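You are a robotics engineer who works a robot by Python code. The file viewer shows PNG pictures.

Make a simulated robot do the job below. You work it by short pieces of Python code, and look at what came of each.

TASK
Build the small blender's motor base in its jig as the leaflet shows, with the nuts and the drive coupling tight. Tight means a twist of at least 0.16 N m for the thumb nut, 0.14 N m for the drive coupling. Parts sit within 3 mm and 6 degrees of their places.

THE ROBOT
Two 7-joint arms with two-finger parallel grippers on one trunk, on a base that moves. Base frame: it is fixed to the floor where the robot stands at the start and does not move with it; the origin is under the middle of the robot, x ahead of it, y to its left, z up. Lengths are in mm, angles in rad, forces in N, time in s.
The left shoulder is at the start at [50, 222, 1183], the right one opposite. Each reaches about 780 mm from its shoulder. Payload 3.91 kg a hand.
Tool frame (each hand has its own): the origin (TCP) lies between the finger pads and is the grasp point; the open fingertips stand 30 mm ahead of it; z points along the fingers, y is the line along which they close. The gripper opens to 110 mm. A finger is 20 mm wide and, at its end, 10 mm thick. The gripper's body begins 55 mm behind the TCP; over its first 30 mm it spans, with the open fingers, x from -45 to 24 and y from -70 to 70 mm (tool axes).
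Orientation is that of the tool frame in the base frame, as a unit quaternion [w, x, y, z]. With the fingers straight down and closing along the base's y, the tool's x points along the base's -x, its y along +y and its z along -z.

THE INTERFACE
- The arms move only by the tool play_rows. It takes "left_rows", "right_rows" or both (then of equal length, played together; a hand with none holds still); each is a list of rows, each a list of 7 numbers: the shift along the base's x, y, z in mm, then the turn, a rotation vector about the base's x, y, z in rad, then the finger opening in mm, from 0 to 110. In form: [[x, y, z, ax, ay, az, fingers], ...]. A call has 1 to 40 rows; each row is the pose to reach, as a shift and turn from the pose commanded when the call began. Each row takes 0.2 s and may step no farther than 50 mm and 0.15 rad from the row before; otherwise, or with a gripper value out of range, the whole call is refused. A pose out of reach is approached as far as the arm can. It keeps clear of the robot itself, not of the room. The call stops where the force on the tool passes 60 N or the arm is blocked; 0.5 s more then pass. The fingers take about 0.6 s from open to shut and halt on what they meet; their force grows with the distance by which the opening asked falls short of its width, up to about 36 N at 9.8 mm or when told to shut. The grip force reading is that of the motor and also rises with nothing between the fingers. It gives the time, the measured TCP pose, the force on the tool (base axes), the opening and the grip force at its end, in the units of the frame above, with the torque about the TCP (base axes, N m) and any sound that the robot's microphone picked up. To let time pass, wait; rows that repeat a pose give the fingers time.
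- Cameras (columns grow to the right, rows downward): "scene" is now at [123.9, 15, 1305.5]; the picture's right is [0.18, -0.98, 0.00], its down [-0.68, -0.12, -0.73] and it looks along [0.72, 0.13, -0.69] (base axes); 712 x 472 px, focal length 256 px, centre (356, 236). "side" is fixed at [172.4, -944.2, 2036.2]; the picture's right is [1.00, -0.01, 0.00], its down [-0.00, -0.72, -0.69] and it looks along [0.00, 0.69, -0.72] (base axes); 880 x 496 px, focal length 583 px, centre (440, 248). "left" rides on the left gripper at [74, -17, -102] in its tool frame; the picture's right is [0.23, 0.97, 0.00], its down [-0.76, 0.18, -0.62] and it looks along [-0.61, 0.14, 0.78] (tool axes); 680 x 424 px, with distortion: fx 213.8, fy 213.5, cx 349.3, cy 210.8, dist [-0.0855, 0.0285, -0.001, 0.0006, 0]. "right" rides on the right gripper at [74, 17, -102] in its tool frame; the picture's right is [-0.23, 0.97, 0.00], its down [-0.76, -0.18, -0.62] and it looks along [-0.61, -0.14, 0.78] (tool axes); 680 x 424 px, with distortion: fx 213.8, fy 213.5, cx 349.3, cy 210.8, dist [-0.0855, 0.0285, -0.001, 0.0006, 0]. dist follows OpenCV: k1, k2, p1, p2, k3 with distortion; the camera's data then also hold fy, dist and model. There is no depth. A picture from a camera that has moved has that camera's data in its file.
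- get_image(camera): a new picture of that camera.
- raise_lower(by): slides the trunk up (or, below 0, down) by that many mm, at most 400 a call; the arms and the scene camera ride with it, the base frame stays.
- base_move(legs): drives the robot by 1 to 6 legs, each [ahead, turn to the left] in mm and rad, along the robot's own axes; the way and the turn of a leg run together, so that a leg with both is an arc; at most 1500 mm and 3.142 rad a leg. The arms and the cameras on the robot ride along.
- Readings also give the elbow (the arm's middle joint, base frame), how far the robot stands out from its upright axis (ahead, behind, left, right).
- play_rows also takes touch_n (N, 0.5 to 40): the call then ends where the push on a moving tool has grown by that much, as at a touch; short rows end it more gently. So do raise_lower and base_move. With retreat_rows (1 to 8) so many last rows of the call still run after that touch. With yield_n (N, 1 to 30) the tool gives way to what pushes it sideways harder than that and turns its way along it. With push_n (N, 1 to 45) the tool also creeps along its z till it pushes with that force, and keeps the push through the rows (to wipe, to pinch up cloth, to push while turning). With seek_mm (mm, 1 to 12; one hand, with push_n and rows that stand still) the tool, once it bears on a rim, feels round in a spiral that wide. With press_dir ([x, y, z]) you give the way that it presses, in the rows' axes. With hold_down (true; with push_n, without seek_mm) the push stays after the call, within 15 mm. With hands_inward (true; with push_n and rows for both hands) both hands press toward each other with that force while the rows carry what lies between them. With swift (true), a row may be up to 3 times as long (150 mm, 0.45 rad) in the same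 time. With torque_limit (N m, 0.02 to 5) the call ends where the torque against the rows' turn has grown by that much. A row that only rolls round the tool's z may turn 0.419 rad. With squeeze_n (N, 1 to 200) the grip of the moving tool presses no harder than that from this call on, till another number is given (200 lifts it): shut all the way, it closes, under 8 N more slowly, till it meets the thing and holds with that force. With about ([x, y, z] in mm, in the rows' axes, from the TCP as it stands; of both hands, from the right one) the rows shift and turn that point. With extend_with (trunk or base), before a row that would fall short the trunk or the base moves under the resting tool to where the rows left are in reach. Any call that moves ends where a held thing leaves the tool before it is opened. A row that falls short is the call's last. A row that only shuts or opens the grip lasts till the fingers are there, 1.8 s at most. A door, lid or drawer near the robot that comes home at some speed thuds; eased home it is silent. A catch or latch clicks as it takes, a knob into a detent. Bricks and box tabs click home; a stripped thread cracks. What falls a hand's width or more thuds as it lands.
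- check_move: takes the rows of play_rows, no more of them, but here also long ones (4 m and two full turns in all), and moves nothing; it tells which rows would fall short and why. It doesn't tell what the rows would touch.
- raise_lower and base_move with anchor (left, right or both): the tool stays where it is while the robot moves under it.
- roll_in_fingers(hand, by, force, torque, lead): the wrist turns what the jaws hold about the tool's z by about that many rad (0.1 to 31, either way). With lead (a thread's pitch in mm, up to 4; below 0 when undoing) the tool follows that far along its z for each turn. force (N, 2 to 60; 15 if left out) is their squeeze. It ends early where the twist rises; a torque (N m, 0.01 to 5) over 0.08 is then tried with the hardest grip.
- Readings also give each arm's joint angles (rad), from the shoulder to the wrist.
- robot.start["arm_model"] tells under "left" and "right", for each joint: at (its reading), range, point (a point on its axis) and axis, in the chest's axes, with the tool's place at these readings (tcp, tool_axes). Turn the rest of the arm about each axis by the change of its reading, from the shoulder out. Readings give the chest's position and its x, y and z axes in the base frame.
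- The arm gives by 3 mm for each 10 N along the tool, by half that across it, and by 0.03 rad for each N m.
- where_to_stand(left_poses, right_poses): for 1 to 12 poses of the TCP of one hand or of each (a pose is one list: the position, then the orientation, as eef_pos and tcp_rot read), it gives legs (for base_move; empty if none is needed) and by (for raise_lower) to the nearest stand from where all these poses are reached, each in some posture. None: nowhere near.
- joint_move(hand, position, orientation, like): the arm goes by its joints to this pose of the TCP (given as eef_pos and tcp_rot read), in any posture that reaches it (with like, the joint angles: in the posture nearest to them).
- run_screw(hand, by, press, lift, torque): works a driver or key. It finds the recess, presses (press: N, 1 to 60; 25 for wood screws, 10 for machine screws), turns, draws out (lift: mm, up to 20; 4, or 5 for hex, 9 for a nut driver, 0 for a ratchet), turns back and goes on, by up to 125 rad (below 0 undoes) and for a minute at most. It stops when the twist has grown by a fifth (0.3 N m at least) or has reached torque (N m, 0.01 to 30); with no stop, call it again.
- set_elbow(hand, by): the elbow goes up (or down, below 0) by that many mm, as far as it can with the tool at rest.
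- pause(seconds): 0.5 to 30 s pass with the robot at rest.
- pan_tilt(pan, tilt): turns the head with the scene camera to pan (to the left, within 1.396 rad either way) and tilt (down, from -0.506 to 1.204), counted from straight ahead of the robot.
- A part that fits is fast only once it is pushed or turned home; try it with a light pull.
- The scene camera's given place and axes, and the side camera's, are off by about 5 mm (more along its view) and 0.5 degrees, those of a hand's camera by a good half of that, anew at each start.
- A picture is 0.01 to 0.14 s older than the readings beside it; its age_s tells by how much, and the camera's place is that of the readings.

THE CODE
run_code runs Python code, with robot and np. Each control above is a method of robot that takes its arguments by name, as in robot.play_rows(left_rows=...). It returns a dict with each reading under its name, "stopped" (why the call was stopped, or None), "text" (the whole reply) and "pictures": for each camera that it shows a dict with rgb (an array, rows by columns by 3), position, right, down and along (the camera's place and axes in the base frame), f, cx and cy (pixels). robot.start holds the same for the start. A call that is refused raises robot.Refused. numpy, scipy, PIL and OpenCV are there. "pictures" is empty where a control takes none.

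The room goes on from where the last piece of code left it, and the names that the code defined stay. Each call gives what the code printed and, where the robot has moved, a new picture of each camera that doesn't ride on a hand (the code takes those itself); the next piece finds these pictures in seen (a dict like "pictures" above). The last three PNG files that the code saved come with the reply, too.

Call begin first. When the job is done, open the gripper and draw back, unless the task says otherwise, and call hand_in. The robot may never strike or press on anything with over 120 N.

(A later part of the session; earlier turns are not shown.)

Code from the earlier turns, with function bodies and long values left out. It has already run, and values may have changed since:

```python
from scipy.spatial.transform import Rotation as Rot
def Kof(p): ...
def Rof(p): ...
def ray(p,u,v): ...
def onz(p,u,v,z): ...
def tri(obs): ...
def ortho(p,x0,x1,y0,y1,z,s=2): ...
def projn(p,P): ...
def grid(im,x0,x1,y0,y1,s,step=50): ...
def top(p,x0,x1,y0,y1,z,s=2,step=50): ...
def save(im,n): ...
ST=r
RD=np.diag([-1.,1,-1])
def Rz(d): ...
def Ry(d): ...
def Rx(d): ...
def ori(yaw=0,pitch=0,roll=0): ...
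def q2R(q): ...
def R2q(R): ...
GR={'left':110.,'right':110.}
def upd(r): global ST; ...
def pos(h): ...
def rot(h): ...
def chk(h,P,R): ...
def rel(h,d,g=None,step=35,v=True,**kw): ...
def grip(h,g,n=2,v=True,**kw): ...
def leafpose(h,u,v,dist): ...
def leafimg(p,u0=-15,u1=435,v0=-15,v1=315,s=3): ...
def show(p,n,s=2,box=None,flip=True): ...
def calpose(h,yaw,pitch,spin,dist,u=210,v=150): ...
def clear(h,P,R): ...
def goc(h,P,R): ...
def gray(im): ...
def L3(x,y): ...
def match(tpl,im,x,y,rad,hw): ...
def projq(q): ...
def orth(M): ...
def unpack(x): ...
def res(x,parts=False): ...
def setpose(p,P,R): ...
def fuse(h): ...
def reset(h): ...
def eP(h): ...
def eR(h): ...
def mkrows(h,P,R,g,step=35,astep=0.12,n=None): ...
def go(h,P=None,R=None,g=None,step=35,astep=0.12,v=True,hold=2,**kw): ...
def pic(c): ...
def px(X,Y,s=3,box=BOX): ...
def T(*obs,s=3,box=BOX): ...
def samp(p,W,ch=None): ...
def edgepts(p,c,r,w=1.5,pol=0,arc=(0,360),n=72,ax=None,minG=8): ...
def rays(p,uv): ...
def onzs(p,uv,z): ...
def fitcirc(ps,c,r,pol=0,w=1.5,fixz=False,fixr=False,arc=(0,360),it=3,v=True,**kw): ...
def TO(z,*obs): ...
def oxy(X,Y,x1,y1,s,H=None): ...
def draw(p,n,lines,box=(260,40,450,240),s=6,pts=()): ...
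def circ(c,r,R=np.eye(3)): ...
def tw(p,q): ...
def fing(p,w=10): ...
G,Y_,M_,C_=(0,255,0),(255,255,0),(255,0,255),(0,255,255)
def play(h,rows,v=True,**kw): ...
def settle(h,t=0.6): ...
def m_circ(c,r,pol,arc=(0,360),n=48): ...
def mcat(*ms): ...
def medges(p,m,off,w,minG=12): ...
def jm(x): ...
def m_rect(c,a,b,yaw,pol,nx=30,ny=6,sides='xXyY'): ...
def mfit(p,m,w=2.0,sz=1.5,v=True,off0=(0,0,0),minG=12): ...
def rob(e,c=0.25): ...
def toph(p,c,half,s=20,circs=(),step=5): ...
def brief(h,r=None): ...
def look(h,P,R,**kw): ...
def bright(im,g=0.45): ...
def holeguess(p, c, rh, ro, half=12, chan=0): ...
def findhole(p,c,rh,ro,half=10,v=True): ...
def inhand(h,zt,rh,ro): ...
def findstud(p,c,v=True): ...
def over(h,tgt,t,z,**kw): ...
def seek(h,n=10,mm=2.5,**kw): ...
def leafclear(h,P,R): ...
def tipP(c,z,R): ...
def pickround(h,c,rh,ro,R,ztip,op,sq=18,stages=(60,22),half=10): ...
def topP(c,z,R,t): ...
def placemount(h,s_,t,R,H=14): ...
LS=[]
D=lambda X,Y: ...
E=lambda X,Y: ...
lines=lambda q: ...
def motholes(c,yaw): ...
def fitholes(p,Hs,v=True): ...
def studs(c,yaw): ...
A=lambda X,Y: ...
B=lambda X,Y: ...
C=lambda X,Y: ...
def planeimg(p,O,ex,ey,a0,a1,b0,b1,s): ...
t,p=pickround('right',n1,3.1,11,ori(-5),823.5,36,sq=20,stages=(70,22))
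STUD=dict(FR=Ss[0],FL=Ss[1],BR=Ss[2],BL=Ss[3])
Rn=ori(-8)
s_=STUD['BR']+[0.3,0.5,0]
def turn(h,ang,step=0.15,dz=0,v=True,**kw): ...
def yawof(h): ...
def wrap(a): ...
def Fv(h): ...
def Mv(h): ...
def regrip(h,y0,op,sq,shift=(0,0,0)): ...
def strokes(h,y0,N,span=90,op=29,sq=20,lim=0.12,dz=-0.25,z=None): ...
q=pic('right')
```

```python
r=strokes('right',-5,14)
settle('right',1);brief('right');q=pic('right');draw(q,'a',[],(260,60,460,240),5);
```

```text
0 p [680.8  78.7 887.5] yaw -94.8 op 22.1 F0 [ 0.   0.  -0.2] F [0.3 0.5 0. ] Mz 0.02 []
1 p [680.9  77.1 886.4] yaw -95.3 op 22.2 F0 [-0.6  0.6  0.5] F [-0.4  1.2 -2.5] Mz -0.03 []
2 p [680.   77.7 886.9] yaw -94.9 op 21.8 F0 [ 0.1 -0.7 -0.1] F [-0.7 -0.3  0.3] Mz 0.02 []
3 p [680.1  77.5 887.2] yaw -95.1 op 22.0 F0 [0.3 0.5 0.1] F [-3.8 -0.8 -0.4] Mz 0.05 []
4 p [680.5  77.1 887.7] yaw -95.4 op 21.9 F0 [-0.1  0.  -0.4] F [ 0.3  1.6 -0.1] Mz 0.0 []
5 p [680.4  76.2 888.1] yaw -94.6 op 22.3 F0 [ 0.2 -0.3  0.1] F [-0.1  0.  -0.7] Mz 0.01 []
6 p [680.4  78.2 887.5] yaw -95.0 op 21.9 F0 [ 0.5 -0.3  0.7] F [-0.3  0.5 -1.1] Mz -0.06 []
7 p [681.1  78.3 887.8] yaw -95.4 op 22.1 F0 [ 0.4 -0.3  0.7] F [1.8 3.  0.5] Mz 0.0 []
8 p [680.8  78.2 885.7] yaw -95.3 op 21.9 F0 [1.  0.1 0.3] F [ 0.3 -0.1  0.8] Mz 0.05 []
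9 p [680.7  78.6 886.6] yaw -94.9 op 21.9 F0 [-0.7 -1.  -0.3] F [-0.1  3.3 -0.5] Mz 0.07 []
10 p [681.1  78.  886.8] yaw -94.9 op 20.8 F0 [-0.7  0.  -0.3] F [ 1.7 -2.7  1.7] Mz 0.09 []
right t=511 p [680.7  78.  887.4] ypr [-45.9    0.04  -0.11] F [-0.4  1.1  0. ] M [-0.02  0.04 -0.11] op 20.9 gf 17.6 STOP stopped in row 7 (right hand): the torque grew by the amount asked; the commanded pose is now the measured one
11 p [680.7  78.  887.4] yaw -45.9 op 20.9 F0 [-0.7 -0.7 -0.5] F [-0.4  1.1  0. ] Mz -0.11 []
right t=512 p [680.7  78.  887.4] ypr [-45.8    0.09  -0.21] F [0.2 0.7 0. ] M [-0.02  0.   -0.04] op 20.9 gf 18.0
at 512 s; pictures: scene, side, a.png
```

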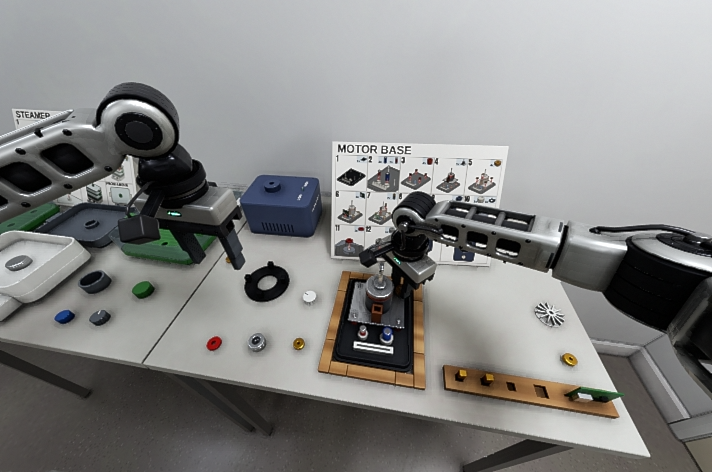

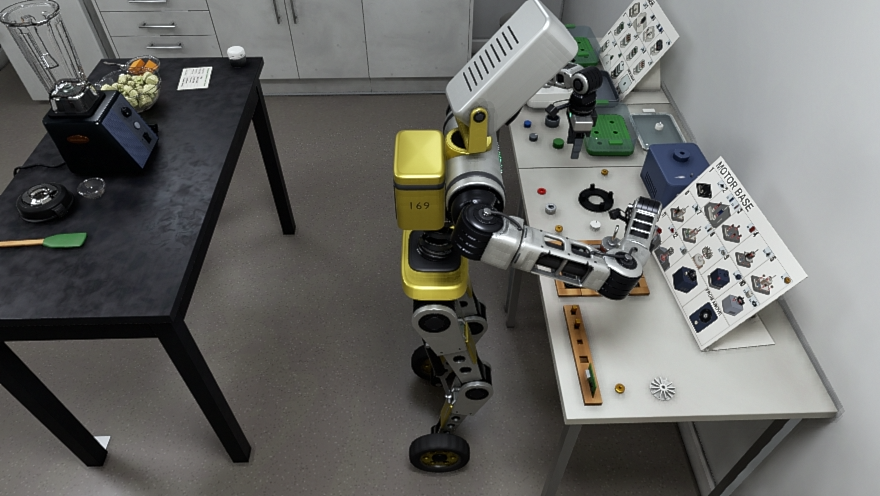

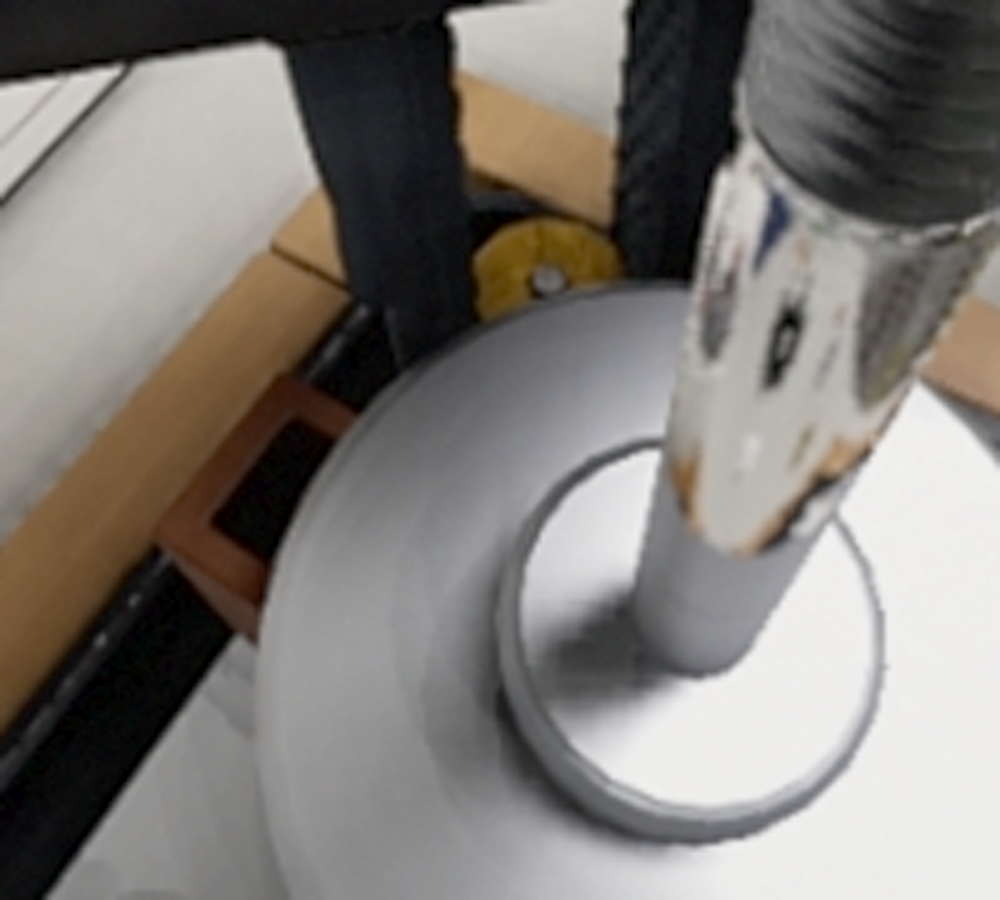

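```python
def meanM(h,n=4):
    ms=[];fs=[]
    for i in range(n):
        upd(robot.pause(seconds=0.5));ms.append(Mv(h));fs.append(Fv(h))
    return np.mean(ms,0),np.mean(fs,0)
def tighten(h,target,da=0.04,N=14,yawmin=None):
    for i in range(N):
        r=play(h,[[0,0,0,0,0,-da/2,GR[h]],[0,0,0,0,0,-da,GR[h]]],v=False);m1=Mv(h)[2]
        m,f=meanM(h,3)
        print('yaw %.1f'%yawof(h),'Mz now %.2f'%m1,'mean',m,'F',f,'op',ST[h+'_opening'],[l for l in r['text'].split('\n') if 'heard' in l])
        if m[2]>=target: return True
        if yawmin is not None and wrap(yawof(h)-yawmin)<3: return False
grip('right',0,2,squeeze_n=200);print(meanM('right'))
tighten('right',0.24,yawmin=-95)
```

```text
right t=513 p [680.7  78.  887.4] ypr [-45.8    0.09  -0.21] F [ 0.6  0.3 -0.4] M [ 0.02 -0.01  0.01] op 20.4 gf 34.1 
(array([ 0.02, -0.  , -0.01]), array([-0.57,  0.17, -0.1 ]))
yaw -48.1 Mz now 0.13 mean [0.01 0.   0.07] F [-0.27  0.47  0.13] op 20.3 []
yaw -50.3 Mz now 0.17 mean [-0.01 -0.01  0.04] F [0.03 0.3  0.6 ] op 20.3 []
yaw -52.5 Mz now 0.14 mean [ 0.02 -0.01  0.03] F [ 0.53  0.17 -0.03] op 20.3 []
yaw -54.9 Mz now 0.13 mean [ 0.   -0.01  0.04] F [-0.53 -0.13  0.57] op 20.3 []
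yaw -57.2 Mz now 0.12 mean [ 0.02 -0.01  0.08] F [ 0.57 -2.07  0.23] op 20.3 []
yaw -59.3 Mz now 0.10 mean [0.   0.   0.06] F [ 0.63 -0.37  0.2 ] op 20.3 []
yaw -61.8 Mz now 0.13 mean [0.   0.01 0.06] F [0.17 0.2  0.13] op 20.3 []
yaw -63.9 Mz now 0.14 mean [-0.    0.01  0.08] F [ 0.93  0.   -0.17] op 20.3 []
yaw -66.2 Mz now 0.14 mean [0.01 0.   0.05] F [0.   0.17 0.4 ] op 20.3 []
yaw -68.8 Mz now 0.15 mean [ 0.04 -0.02  0.06] F [-2.27 -2.83  1.03] op 20.4 []
yaw -70.9 Mz now 0.17 mean [-0.01 -0.03  0.08] F [-2.27 -1.17  0.57] op 20.4 []
yaw -73.3 Mz now 0.19 mean [-0.    0.    0.06] F [ 0.03 -0.03  0.23] op 20.4 []
yaw -75.6 Mz now 0.16 mean [ 0.01 -0.01  0.07] F [ 0.5  -0.17 -0.13] op 20.4 []
yaw -77.6 Mz now 0.19 mean [ 0.   -0.    0.05] F [0.57 0.03 0.2 ] op 20.4 []
at 545 s; pictures: scene, side
```

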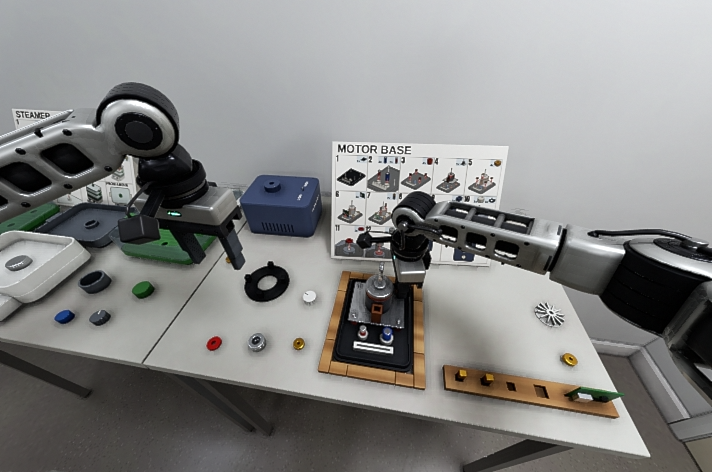

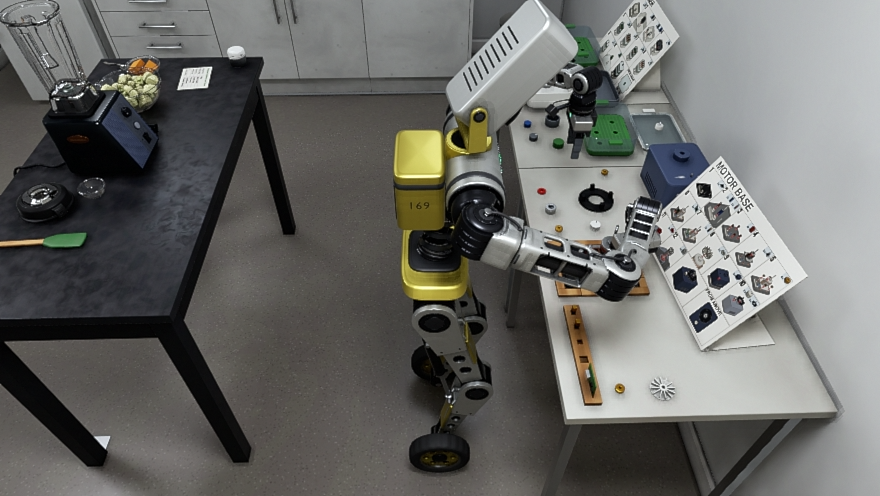

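```python
def tsteps(h,N,da=0.06,target=0.25,yawmin=None,pics=None):
    ms=[]
    for i in range(N):
        if yawmin is not None and wrap(yawof(h)-yawmin)<np.degrees(da)-1: break
        r=play(h,[[0,0,0,0,0,-da/2,GR[h]],[0,0,0,0,0,-da,GR[h]]],v=False);ms.append(Mv(h)[2])
        hd=[l for l in r['text'].split('\n') if 'heard' in l]
        print('(%.0f %.2f %.1f)'%(yawof(h),ms[-1],ST[h+'_opening']),*hd,end=' ')
        if pics is not None: pics.append(pic(h))
        if hd or r['stopped'] or np.linalg.norm(Fv(h))>12: print('F',Fv(h));return None
        if len(ms)>=3 and np.mean(ms[-3:])>=target or ms[-1]>target+0.09: print();return True
    print();return False
ps=[pic('right')]
tsteps('right',6,yawmin=-96,pics=ps)
save(np.hstack([draw(k,None,[],(325,160,375,210),8) for k in(ps[0],ps[len(ps)//2],ps[-1])]),'a')
```

```text
(-81 0.19 20.4) (-84 0.21 20.4) (-88 0.21 20.4) (-91 0.16 20.4) (-94 0.20 20.4)
at 548 s; pictures: scene, side, a.png
```

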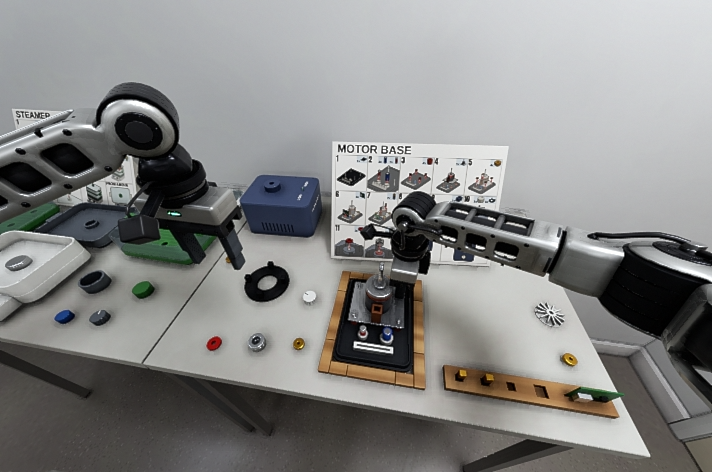

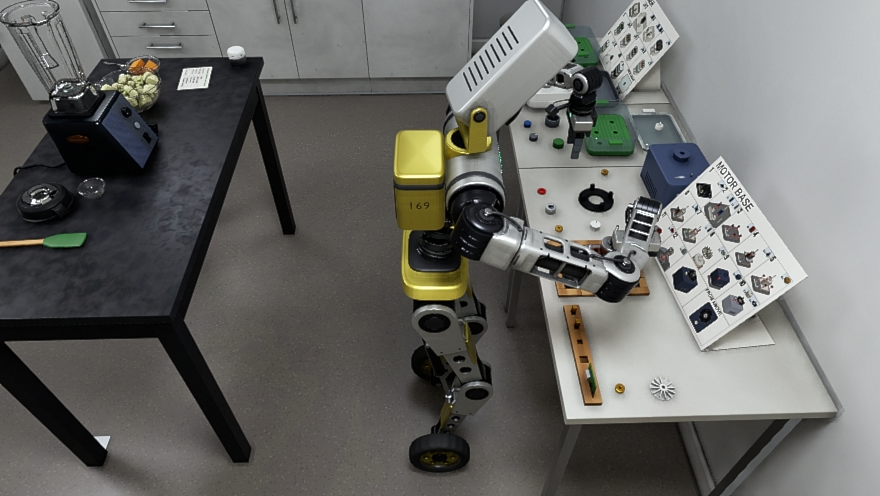

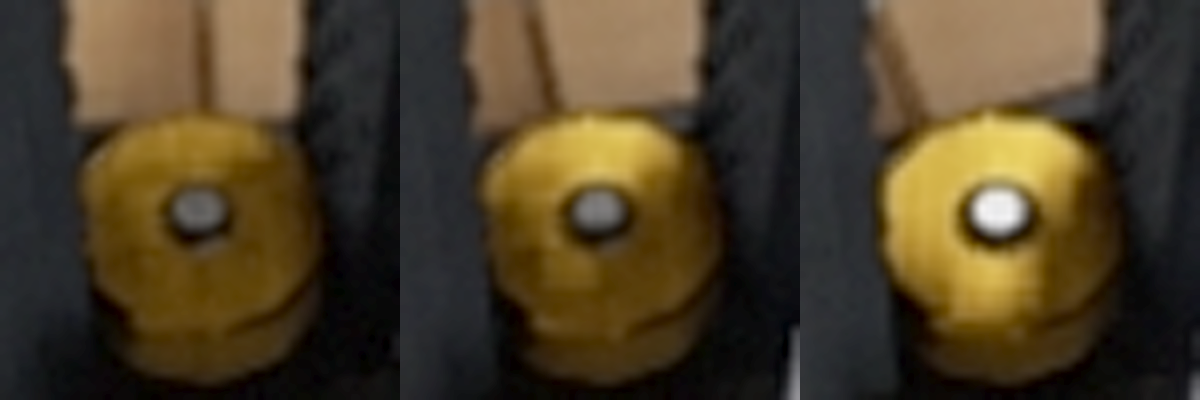

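```python
regrip('right',-35,29,200);grip('right',0,1)
print(tsteps('right',16,yawmin=-96))
brief('right')
```

```text
right t=551 p [679.7  78.4 887.1] ypr [-34.8    0.29  -0.15] F [-1.3 -1.4 -0.1] M [-0.07  0.08 -0.01] op 21.7 gf 35.4 
(-38 0.00 21.4) (-42 -0.02 21.0) (-45 -0.07 20.7) (-48 0.14 20.8) (-52 0.23 20.7) (-55 0.20 20.7) (-58 0.26 20.7) (-62 0.20 20.7) (-65 0.25 20.7) (-69 0.28 20.7) (-73 0.15 20.8) (-76 0.28 20.8) (-79 0.25 20.8) (-82 0.27 20.8) 
True
right t=561 p [680.2  77.2 887.7] ypr [-82.46   0.24  -0.1 ] F [ 0.3 -2.   0.1] M [-0.01 -0.03  0.27] op 20.8 gf 36.0
at 561 s; pictures: scene, side
```

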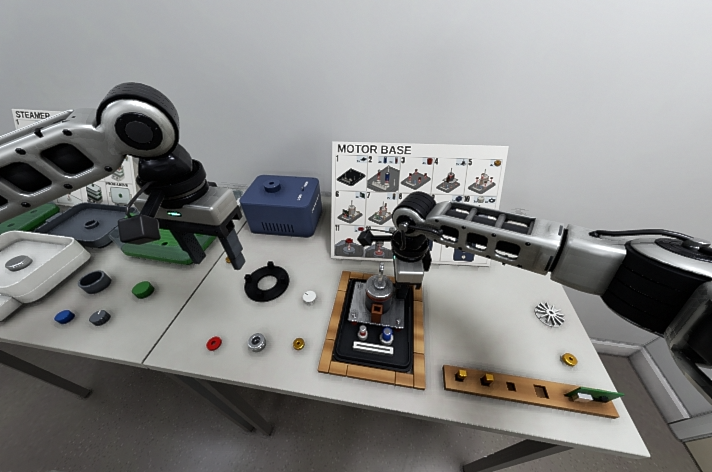

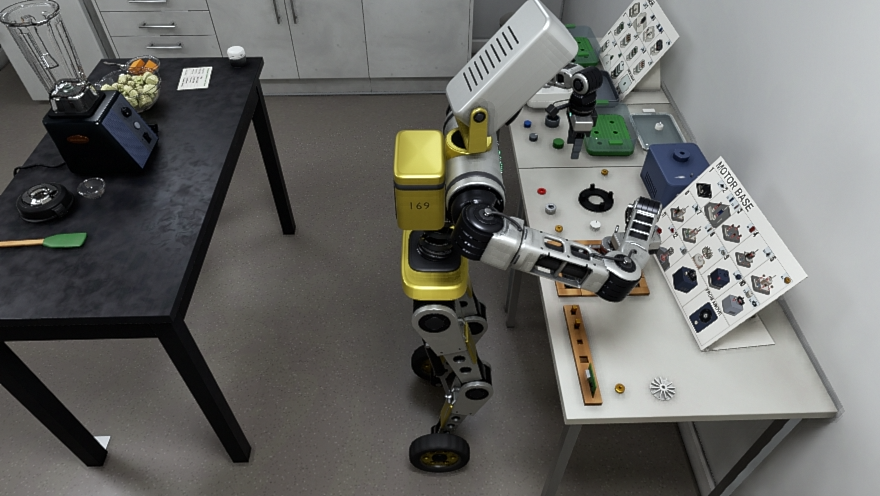

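```python
grip('right',30,2,v=False);rel('right',[0,0,80],step=12,v=False,touch_n=5)
go('right',[640,-100,970],ori(-60),v=False)
nR=np.array([599.3,-254.8,831.])
t,p=pickround('right',nR,3.1,11,ori(-60),823.5,36,sq=20,stages=(90,22))
def nutapproach(h,k,y0,t):
    Rn=ori(y0);s_=STUD[k]
    go(h,topP(s_,942,Rn,t),Rn,v=False)
    go(h,topP(s_,904,Rn,t),Rn,step=8,touch_n=4);settle(h);q=pic(h)
    draw(q,'a',[(circ(s_,2.3),G),(circ(s_-[0,0,13.5],3.8),Y_)],(290,60,440,220) if h=='right' else (260,60,410,220),7);return q
go('right',[600,-100,965],ori(-84),v=False)
q=nutapproach('right','FR',-85,t)
```

```text
hole [ 601.02 -255.69  831.      3.4 ] score 0.94
hole [ 601.12 -256.3   831.      3.19] score 0.96
hole [ 600.48 -255.95  831.      3.22] score 0.96
before grip [ 0.28 -0.43 -0.92]
right t=575 p [ 600.6 -255.7  851. ] ypr [-59.9    0.36   0.07] F [ 0.5 -0.8 -0.6] M [0.03 0.   0.02] op 20.5 gf 18.0 
in hand [ 0.27  0.5  21.58] [ 0.09  0.28 21.58] 0.93 op 20.5
right t=582 p [605.7  77.8 925.3] ypr [-85.06   0.16  -0.01] F [ 0.3  1.  -1. ] M [-0.01 -0.01  0.03] op 20.5 gf 17.7
at 583 s; pictures: scene, side, a.png
```

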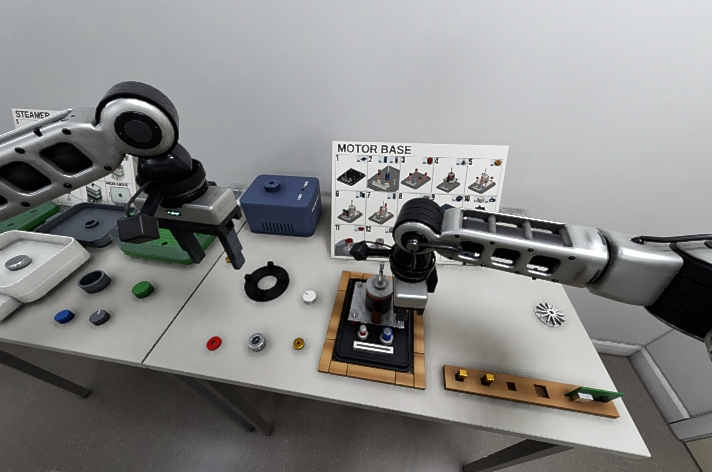

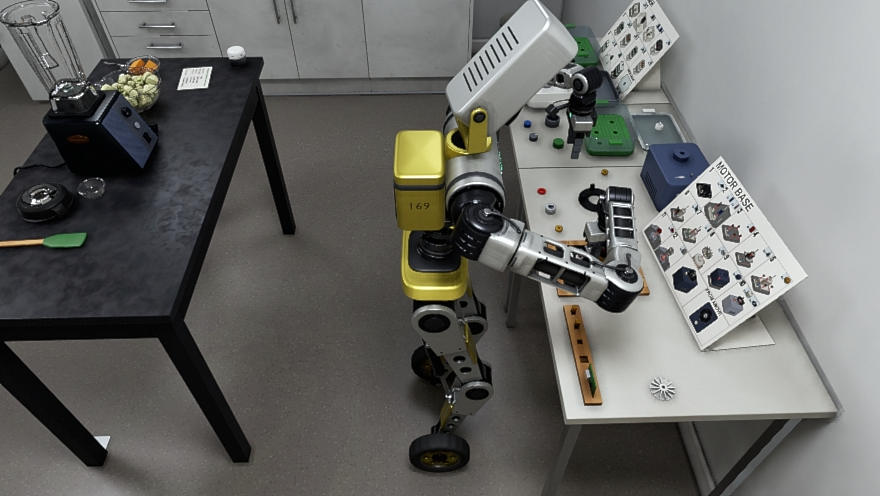

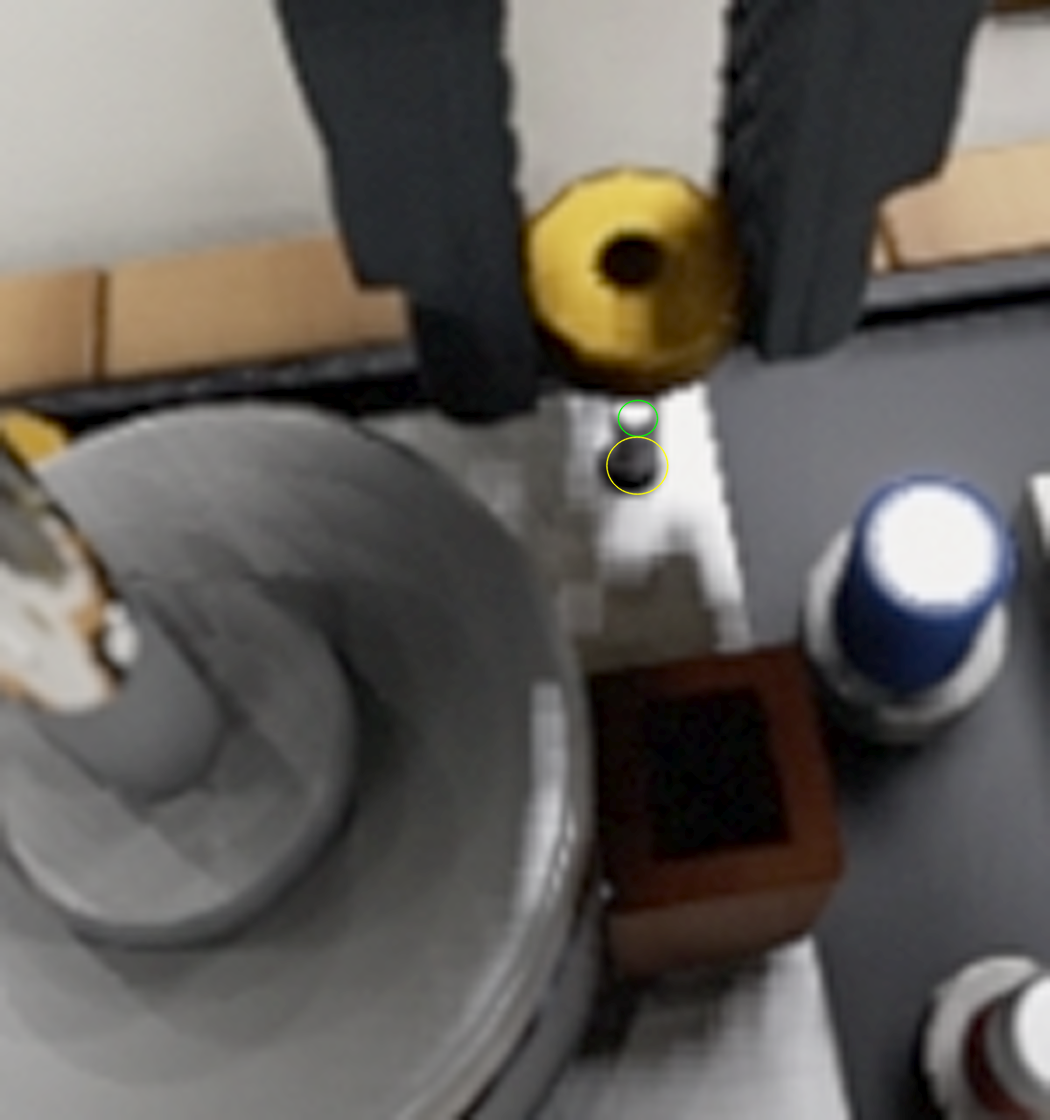

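```python
def nutset(h,s_,y0,t):
    Rn=ori(y0)
    go(h,topP(s_,882,Rn,t),Rn,step=5,touch_n=4,v=False)
    r=rel(h,[0,0,-20],step=1,touch_n=4,v=False);settle(h)
    z=(pos(h)+rot(h)@t)[2];print('nut top',z)
    if z>871.5:
        seek(h,6,2);settle(h);z=(pos(h)+rot(h)@t)[2];print('nut top',z)
    assert z<871.5
    r=turn(h,-np.radians(88),push_n=3,torque_limit=0.15)
    return r
r=nutset('right',STUD['FR']+[0.3,-0.4,0],-85,t)
if not r['stopped']:
    r=strokes('right',-85,1,op=27,z=887.5)
    if r is None: r=strokes('right',-85,18,op=27)
settle('right',1);brief('right');q=pic('right');draw(q,'a',[],(260,60,460,240),5);
```

```text
right t=586 p [604.2  77.7 899.5] ypr [-85.06   0.16  -0.01] F [ 0.  -0.8  0.2] M [ 0.03 -0.03  0.04] op 20.5 gf 18.3 STOP stopped in row 6 (right hand): the force on the tool changed by as much as was asked; the commanded pose now lies on the row's line, as far 
nut top 877.9181276074041
right t=592 p [604.5  75.6 889.2] ypr [-84.89   0.08   0.08] F [0.9 0.9 0. ] M [ 0.02  0.01 -0.02] op 20.5 gf 17.5 STOP stopped in row 3 (right hand): it sank and bears again, or is held from two sides; the commanded pose is now the measured one the right tool went since the first touch: [0.0, -2.5, -10.3]
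nut top 867.6186161063894
right t=596 p [603.2  76.2 889.6] ypr [-172.89   -0.      0.  ] F [-2.9  1.6  2.7] M [ 0.   -0.03  0.01] op 20.5 gf 17.5 
0 p [603.9  74.9 885.2] yaw -175.4 op 20.8 F0 [-0.1 -0.8 -1.3] F [0.1 2.7 0.4] Mz 0.02 []
0 p [602.6  76.1 886.3] yaw -175.1 op 20.8 F0 [ 0.7 -0.4 -0.2] F [-2.3  1.8  3.2] Mz 0.01 []
1 p [603.   75.5 886.7] yaw -175.0 op 20.6 F0 [-0.3  0.7  0.2] F [-1.8  1.6 -0.3] Mz -0.01 []
2 p [603.4  76.4 887.4] yaw -175.2 op 20.6 F0 [1.6 0.  0.9] F [0.8 0.3 3.4] Mz 0.02 []
3 p [603.7  76.4 886. ] yaw -175.1 op 20.4 F0 [-0.5  0.6  0.2] F [ 0.4  3.3 -0.2] Mz -0.02 []
4 p [602.9  75.7 887.4] yaw -174.8 op 20.7 F0 [-0.4  1.   0.5] F [-3.4 -0.9  0.1] Mz 0.04 []
5 p [604.   76.1 885.8] yaw -175.0 op 20.7 F0 [-0.8 -0.3  0.4] F [-0.5  1.  -3.3] Mz -0.03 []
6 p [605.3  75.2 886.5] yaw -175.0 op 20.8 F0 [ 3.3  0.5 -0.6] F [-0.2  0.7  0. ] Mz 0.01 []
7 p [603.3  75.9 887. ] yaw -175.2 op 20.8 F0 [3.  0.7 0. ] F [0.3 0.4 0. ] Mz 0.01 []
8 p [603.   76.  886.8] yaw -175.4 op 20.8 F0 [-0.1  1.5 -0.5] F [ 3.4  1.2 -0.6] Mz 0.0 []
9 p [603.2  75.8 887.2] yaw -175.2 op 20.7 F0 [ 1.1 -0.2  0.5] F [0.5 0.4 0.7] Mz -0.01 []
10 p [603.2  76.2 886.3] yaw -175.2 op 20.7 F0 [-0.4  0.1  1.2] F [ 2.7  0.2 -0.3] Mz 0.01 []
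11 p [603.7  75.4 886. ] yaw -175.1 op 20.7 F0 [ 0.3 -0.9 -0.3] F [ 0.4 -0.2 -0.6] Mz 0.0 []
12 p [603.3  75.4 886.1] yaw -174.8 op 20.8 F0 [-0.5  0.7  0. ] F [-0.5 -0.1  1.8] Mz -0.01 []
13 p [603.7  75.3 885.9] yaw -174.5 op 20.8 F0 [-0.3 -0.3  0.6] F [ 0.7  0.7 -0.3] Mz 0.09 []
right t=708 p [604.   77.5 886.6] ypr [-104.38   -0.02    0.16] F [ 0.6 -0.4  0.3] M [ 0.02 -0.03 -0.08] op 20.8 gf 18.1 STOP stopped in row 4 (right hand): the torque grew by the amount asked; the commanded pose is now the measured one
14 p [604.   77.5 886.6] yaw -104.4 op 20.8 F0 [-0.2 -0.2  0.5] F [ 0.6 -0.4  0.3] Mz -0.08 []
right t=708 p [604.   77.5 886.6] ypr [-104.22   -0.02    0.16] F [ 0.   0.  -0.8] M [-0.02 -0.02 -0.05] op 20.8 gf 17.7
at 709 s; pictures: scene, side, a.png
```

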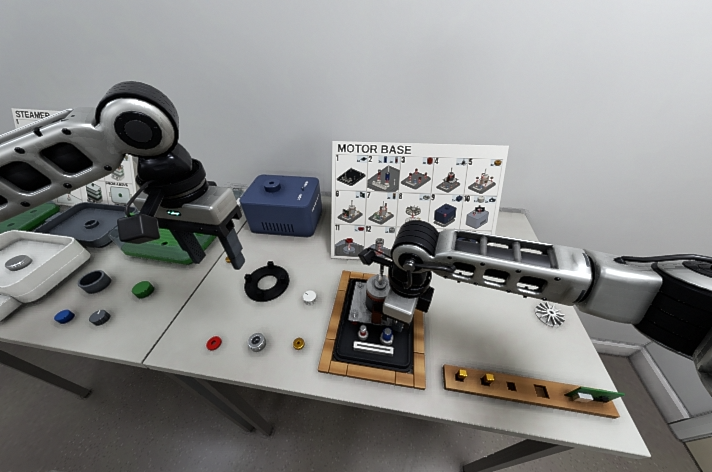

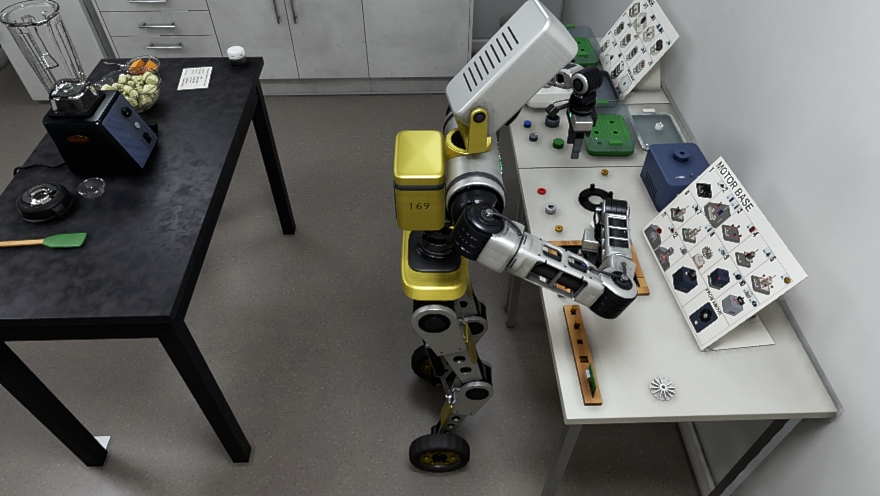

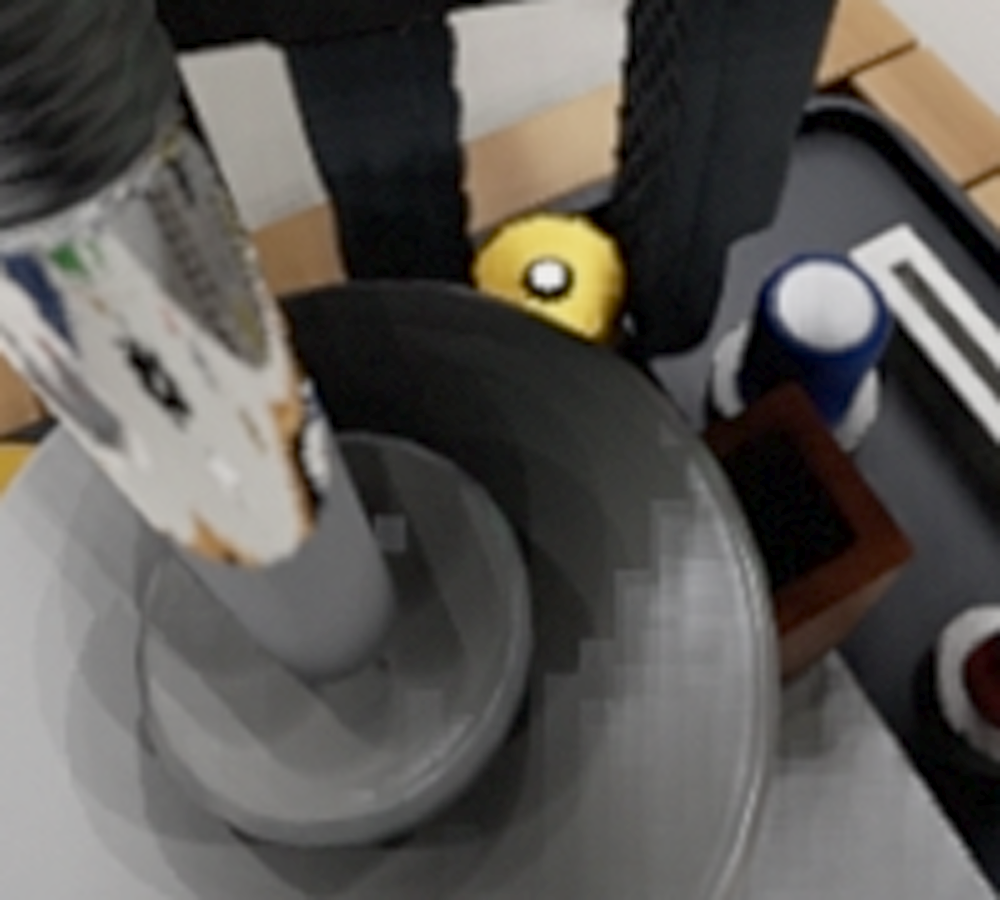

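```python
def finish(h,y0,op=27,target=0.25,span=90):
    grip(h,0,2,v=False,squeeze_n=200)
    for k in range(3):
        r=tsteps(h,28,yawmin=y0-span-1,target=target)
        if r is not False: return r
        regrip(h,y0,op,200);grip(h,0,1,v=False)
print(finish('right',-85));brief('right')
```

```text
(-107 0.12 20.1) (-111 0.13 20.1) (-114 0.14 20.1) (-117 0.15 20.1) (-121 0.15 20.1) (-124 0.16 20.1) (-128 0.13 20.1) (-131 0.13 20.1) (-135 0.17 20.1) (-138 0.08 20.1) (-141 0.17 20.1) (-145 0.19 20.1) (-148 0.18 20.2) (-152 0.14 20.2) (-155 0.13 20.2) (-158 0.20 20.2) (-162 0.18 20.2) (-165 0.20 20.2) (-169 0.25 20.2) (-173 0.26 20.2) (-176 0.21 20.2) 
(-88 0.31 20.5) (-92 0.27 20.5) (-95 0.22 20.6) 
True
right t=730 p [604.2  76.4 887.1] ypr [-94.94  -0.08   0.08] F [-2.  -0.9  0.7] M [-0.13 -0.02  0.22] op 20.6 gf 36.6
at 729 s; pictures: scene, side
```

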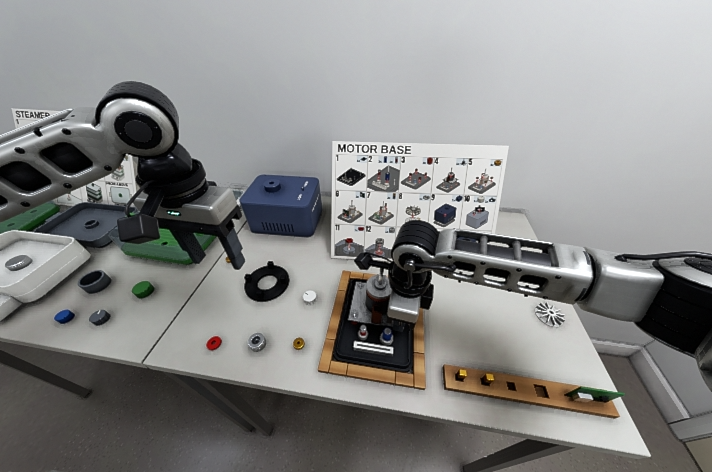

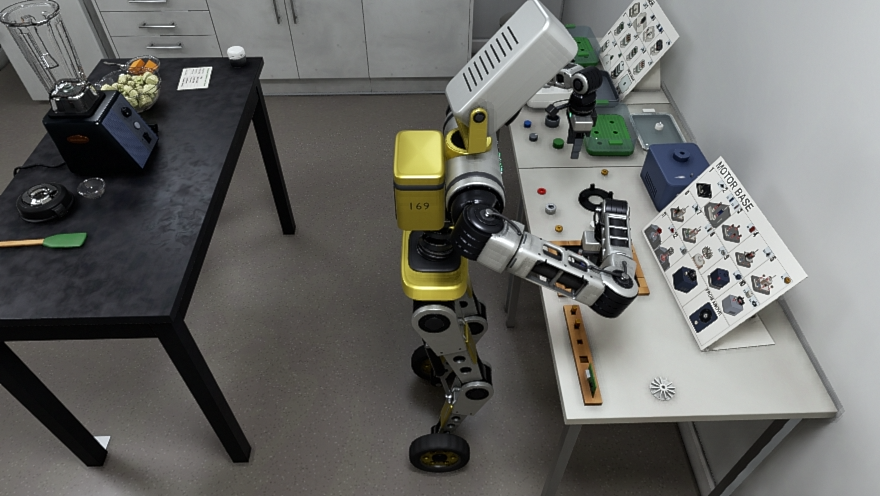

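```python
grip('right',28,2,v=False);rel('right',[0,0,85],step=12,v=False,touch_n=5)
go('right',[600,-150,1060],ori(0),g=60,squeeze_n=200)
nL=onz(LS[6],*px(741,479),831);print(nL)
t,p=pickround('left',nL,3.1,11,ori(-5),823.5,36,sq=20,stages=(90,22))
go('left',[545,265,965],v=False)
for k,ys in(('FL',(-5,-50,-95)),('BL',(-84,-130,-174))):
    rows=mkrows('left',STUD[k]+[0,0,20],ori(ys[0]),0,n=1);rows+=[rows[0][:5]+[rows[0][5]-np.radians(a),0] for a in(45,90)]
    print(k,robot.check_move(left_rows=[[float(x) for x in r] for r in rows])['text'])
q=nutapproach('left','FL',-5,t)
```

```text
right t=737 p [ 598.5 -151.3 1059.6] ypr [-0.34 -0.34 -0.12] F [ 0.1 -0.1 -0.3] M [-0.02  0.    0.02] op 60.6 gf 0.1 
[536.49 271.76 831.  ]
hole [535.9  271.87 831.     3.23] score 0.96
hole [536.26 272.49 831.     3.27] score 0.92
hole [537.18 271.54 831.     3.34] score 0.95
before grip [-0.68 -1.15  0.09]
left t=745 p [537.  273.2 853.6] ypr [-5.16 -0.21 -0.35] F [0.3 0.5 0.7] M [ 0.03  0.   -0.01] op 21.9 gf 17.1 
in hand [-0.7  -1.11 22.59] [-0.65  0.46 22.59] 0.89 op 21.9
FL every row is in reach
BL every row is in reach
left t=751 p [603.8 171.4 926.9] ypr [-5.04  0.01 -0.23] F [-0.3  0.2 -0.4] M [ 0.   -0.02 -0.03] op 21.9 gf 17.6
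at 752 s; pictures: scene, side, a.png
```

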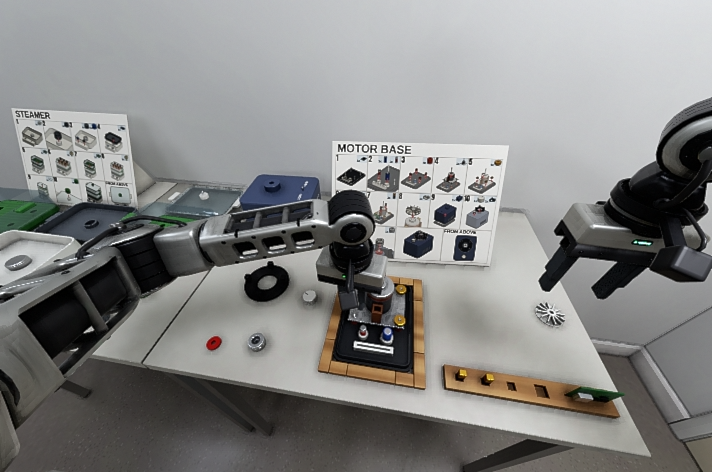

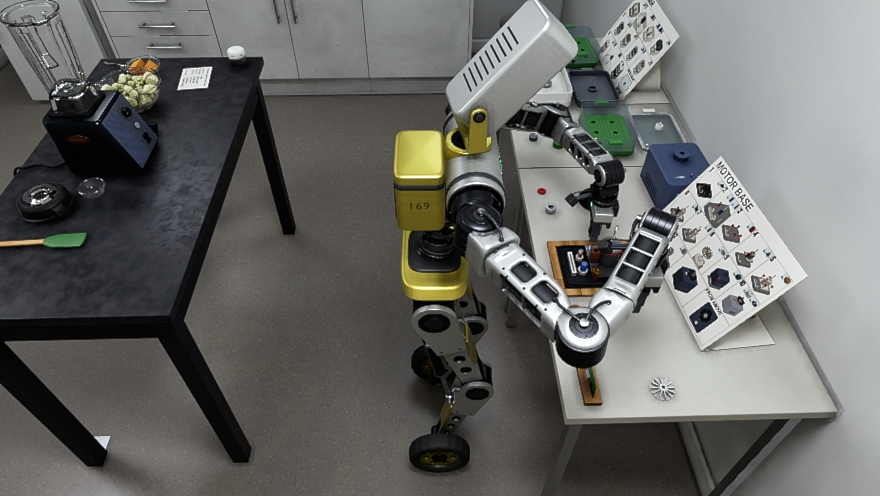

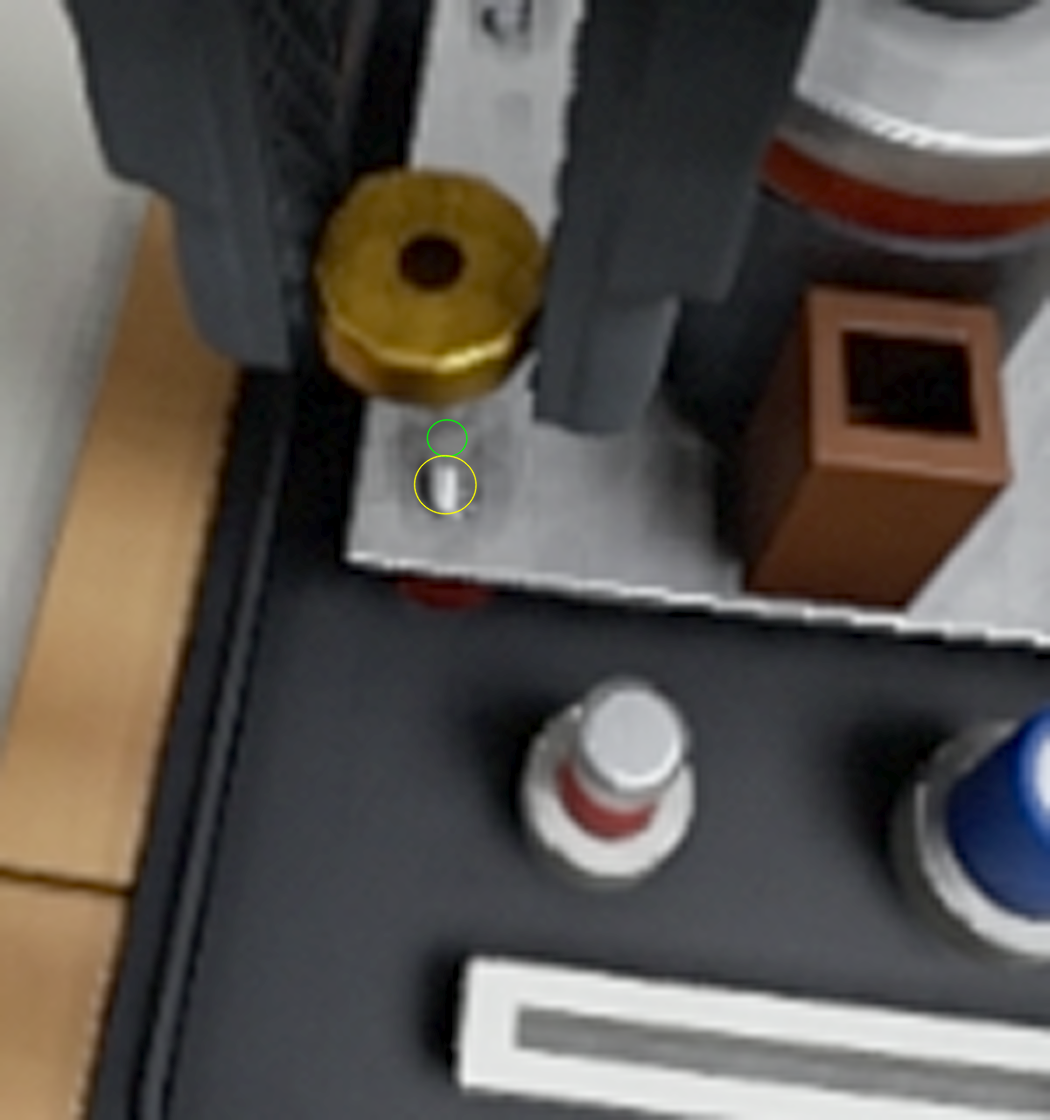

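```python
t=np.array([-0.65,0.46,22.59])
r=nutset('left',STUD['FL']+[-0.3,-0.1,0],-5,t)
if not r['stopped']:
    r=strokes('left',-5,1,op=28,z=888.5)
    if r is None: r=strokes('left',-5,18,op=28)
settle('left',1);brief('left');q=pic('left');draw(q,'a',[],(240,60,440,240),5);
```

```text
left t=755 p [601.3 168.6 900.3] ypr [-4.7  -0.    0.11] F [-0.9  0.1  0.4] M [-0.04  0.03 -0.02] op 21.9 gf 18.1 STOP stopped in row 7 (left hand): the force on the tool changed by as much as was asked; the commanded pose now lies on the row's line, as far a
nut top 877.7109112488658
left t=760 p [604.7 167.7 889.4] ypr [-4.81  0.   -0.11] F [ 1.3 -0.3 -0.1] M [ 0.05 -0.02 -0.01] op 21.9 gf 17.8 STOP stopped in row 3 (left hand): it sank and bears again, or is held from two sides; the commanded pose is now the measured one the left tool went since the first touch: [1.6, 0.7, -10.2]
nut top 866.8091805082389
left t=763 p [604.4 167.2 889.1] ypr [-92.75   0.17  -0.16] F [-2.7 -1.1  3.6] M [ 0.03 -0.02  0.02] op 21.9 gf 17.4 
0 p [603.  168.4 888.5] yaw -94.6 op 21.9 F0 [ 0.6 -0.3  0.3] F [-0.2 -2.9 -0.4] Mz 0.0 []
0 p [602.2 168.9 889.5] yaw -94.9 op 22.0 F0 [-0.9 -0.6 -0.4] F [-2.6  3.6  0.3] Mz 0.01 []
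1 p [603.7 167.3 888.4] yaw -95.1 op 21.9 F0 [ 0.   0.2 -0.4] F [-2.2 -0.7  0.5] Mz 0.05 []
2 p [603.6 167.3 888.6] yaw -94.9 op 21.9 F0 [-0.3  0.3 -0.6] F [0.2 0.2 0.6] Mz 0.02 []
3 p [603.9 169.1 888.7] yaw -94.8 op 22.2 F0 [0.5 0.4 0.7] F [-0.1  2.8  0.3] Mz 0.0 []
4 p [603.8 169.3 888.4] yaw -95.1 op 22.2 F0 [-0.4  0.6  0. ] F [1.  0.4 0.9] Mz 0.04 []
5 p [602.2 166.3 889.4] yaw -95.3 op 22.0 F0 [0.8 0.2 0.1] F [ 0. -1.  1.] Mz 0.02 []
6 p [602.9 167.2 888. ] yaw -94.8 op 21.8 F0 [-2.5 -0.6  0.7] F [ 0.4 -0.1 -0.1] Mz 0.08 []
7 p [602.8 168.4 888.5] yaw -94.9 op 22.1 F0 [ 0.4 -1.  -0.1] F [0.2 0.2 0.3] Mz 0.02 []
8 p [602.7 167.2 888.2] yaw -94.9 op 20.8 F0 [-0.1 -0.7  0.1] F [ 1.3 -3.9  0.3] Mz 0.04 []
9 p [601.8 167.1 887.9] yaw -94.6 op 20.5 F0 [0.6 0.3 0.3] F [ 0.8 -0.3  0.2] Mz 0.03 []
10 p [603.3 166.3 889.4] yaw -95.1 op 20.6 F0 [-0.1 -0.6 -0.2] F [0.3 0.1 2.4] Mz 0.02 []
11 p [602.8 166.7 888.7] yaw -94.9 op 20.6 F0 [-1.2  3.   0.6] F [ 1.  -2.7 -0.3] Mz 0.02 []
12 p [602.9 166.5 888.6] yaw -94.9 op 20.6 F0 [ 0.8 -0.7  0.2] F [-0.2 -0.4 -0.3] Mz 0.02 []
13 p [602. 167. 890.] yaw -94.8 op 20.7 F0 [ 0.  -0.1  0.2] F [-2.7 -0.4 -0.2] Mz 0.12 []
left t=878 p [603.6 167.2 888.4] ypr [-61.59   0.27  -0.24] F [-0.8 -0.5  0.2] M [-0.05 -0.04 -0.07] op 20.7 gf 17.2 STOP stopped in row 10 (left hand): the torque grew by the amount asked; the commanded pose is now the measured one
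14 p [603.6 167.2 888.4] yaw -61.6 op 20.7 F0 [-1.2  3.6  0.2] F [-0.8 -0.5  0.2] Mz -0.07 []
left t=879 p [603.6 167.1 888.4] ypr [-61.18   0.27  -0.24] F [-1.1  0.3  0. ] M [ 0.04 -0.03 -0.04] op 20.7 gf 17.1
at 879 s; pictures: scene, side, a.png
```

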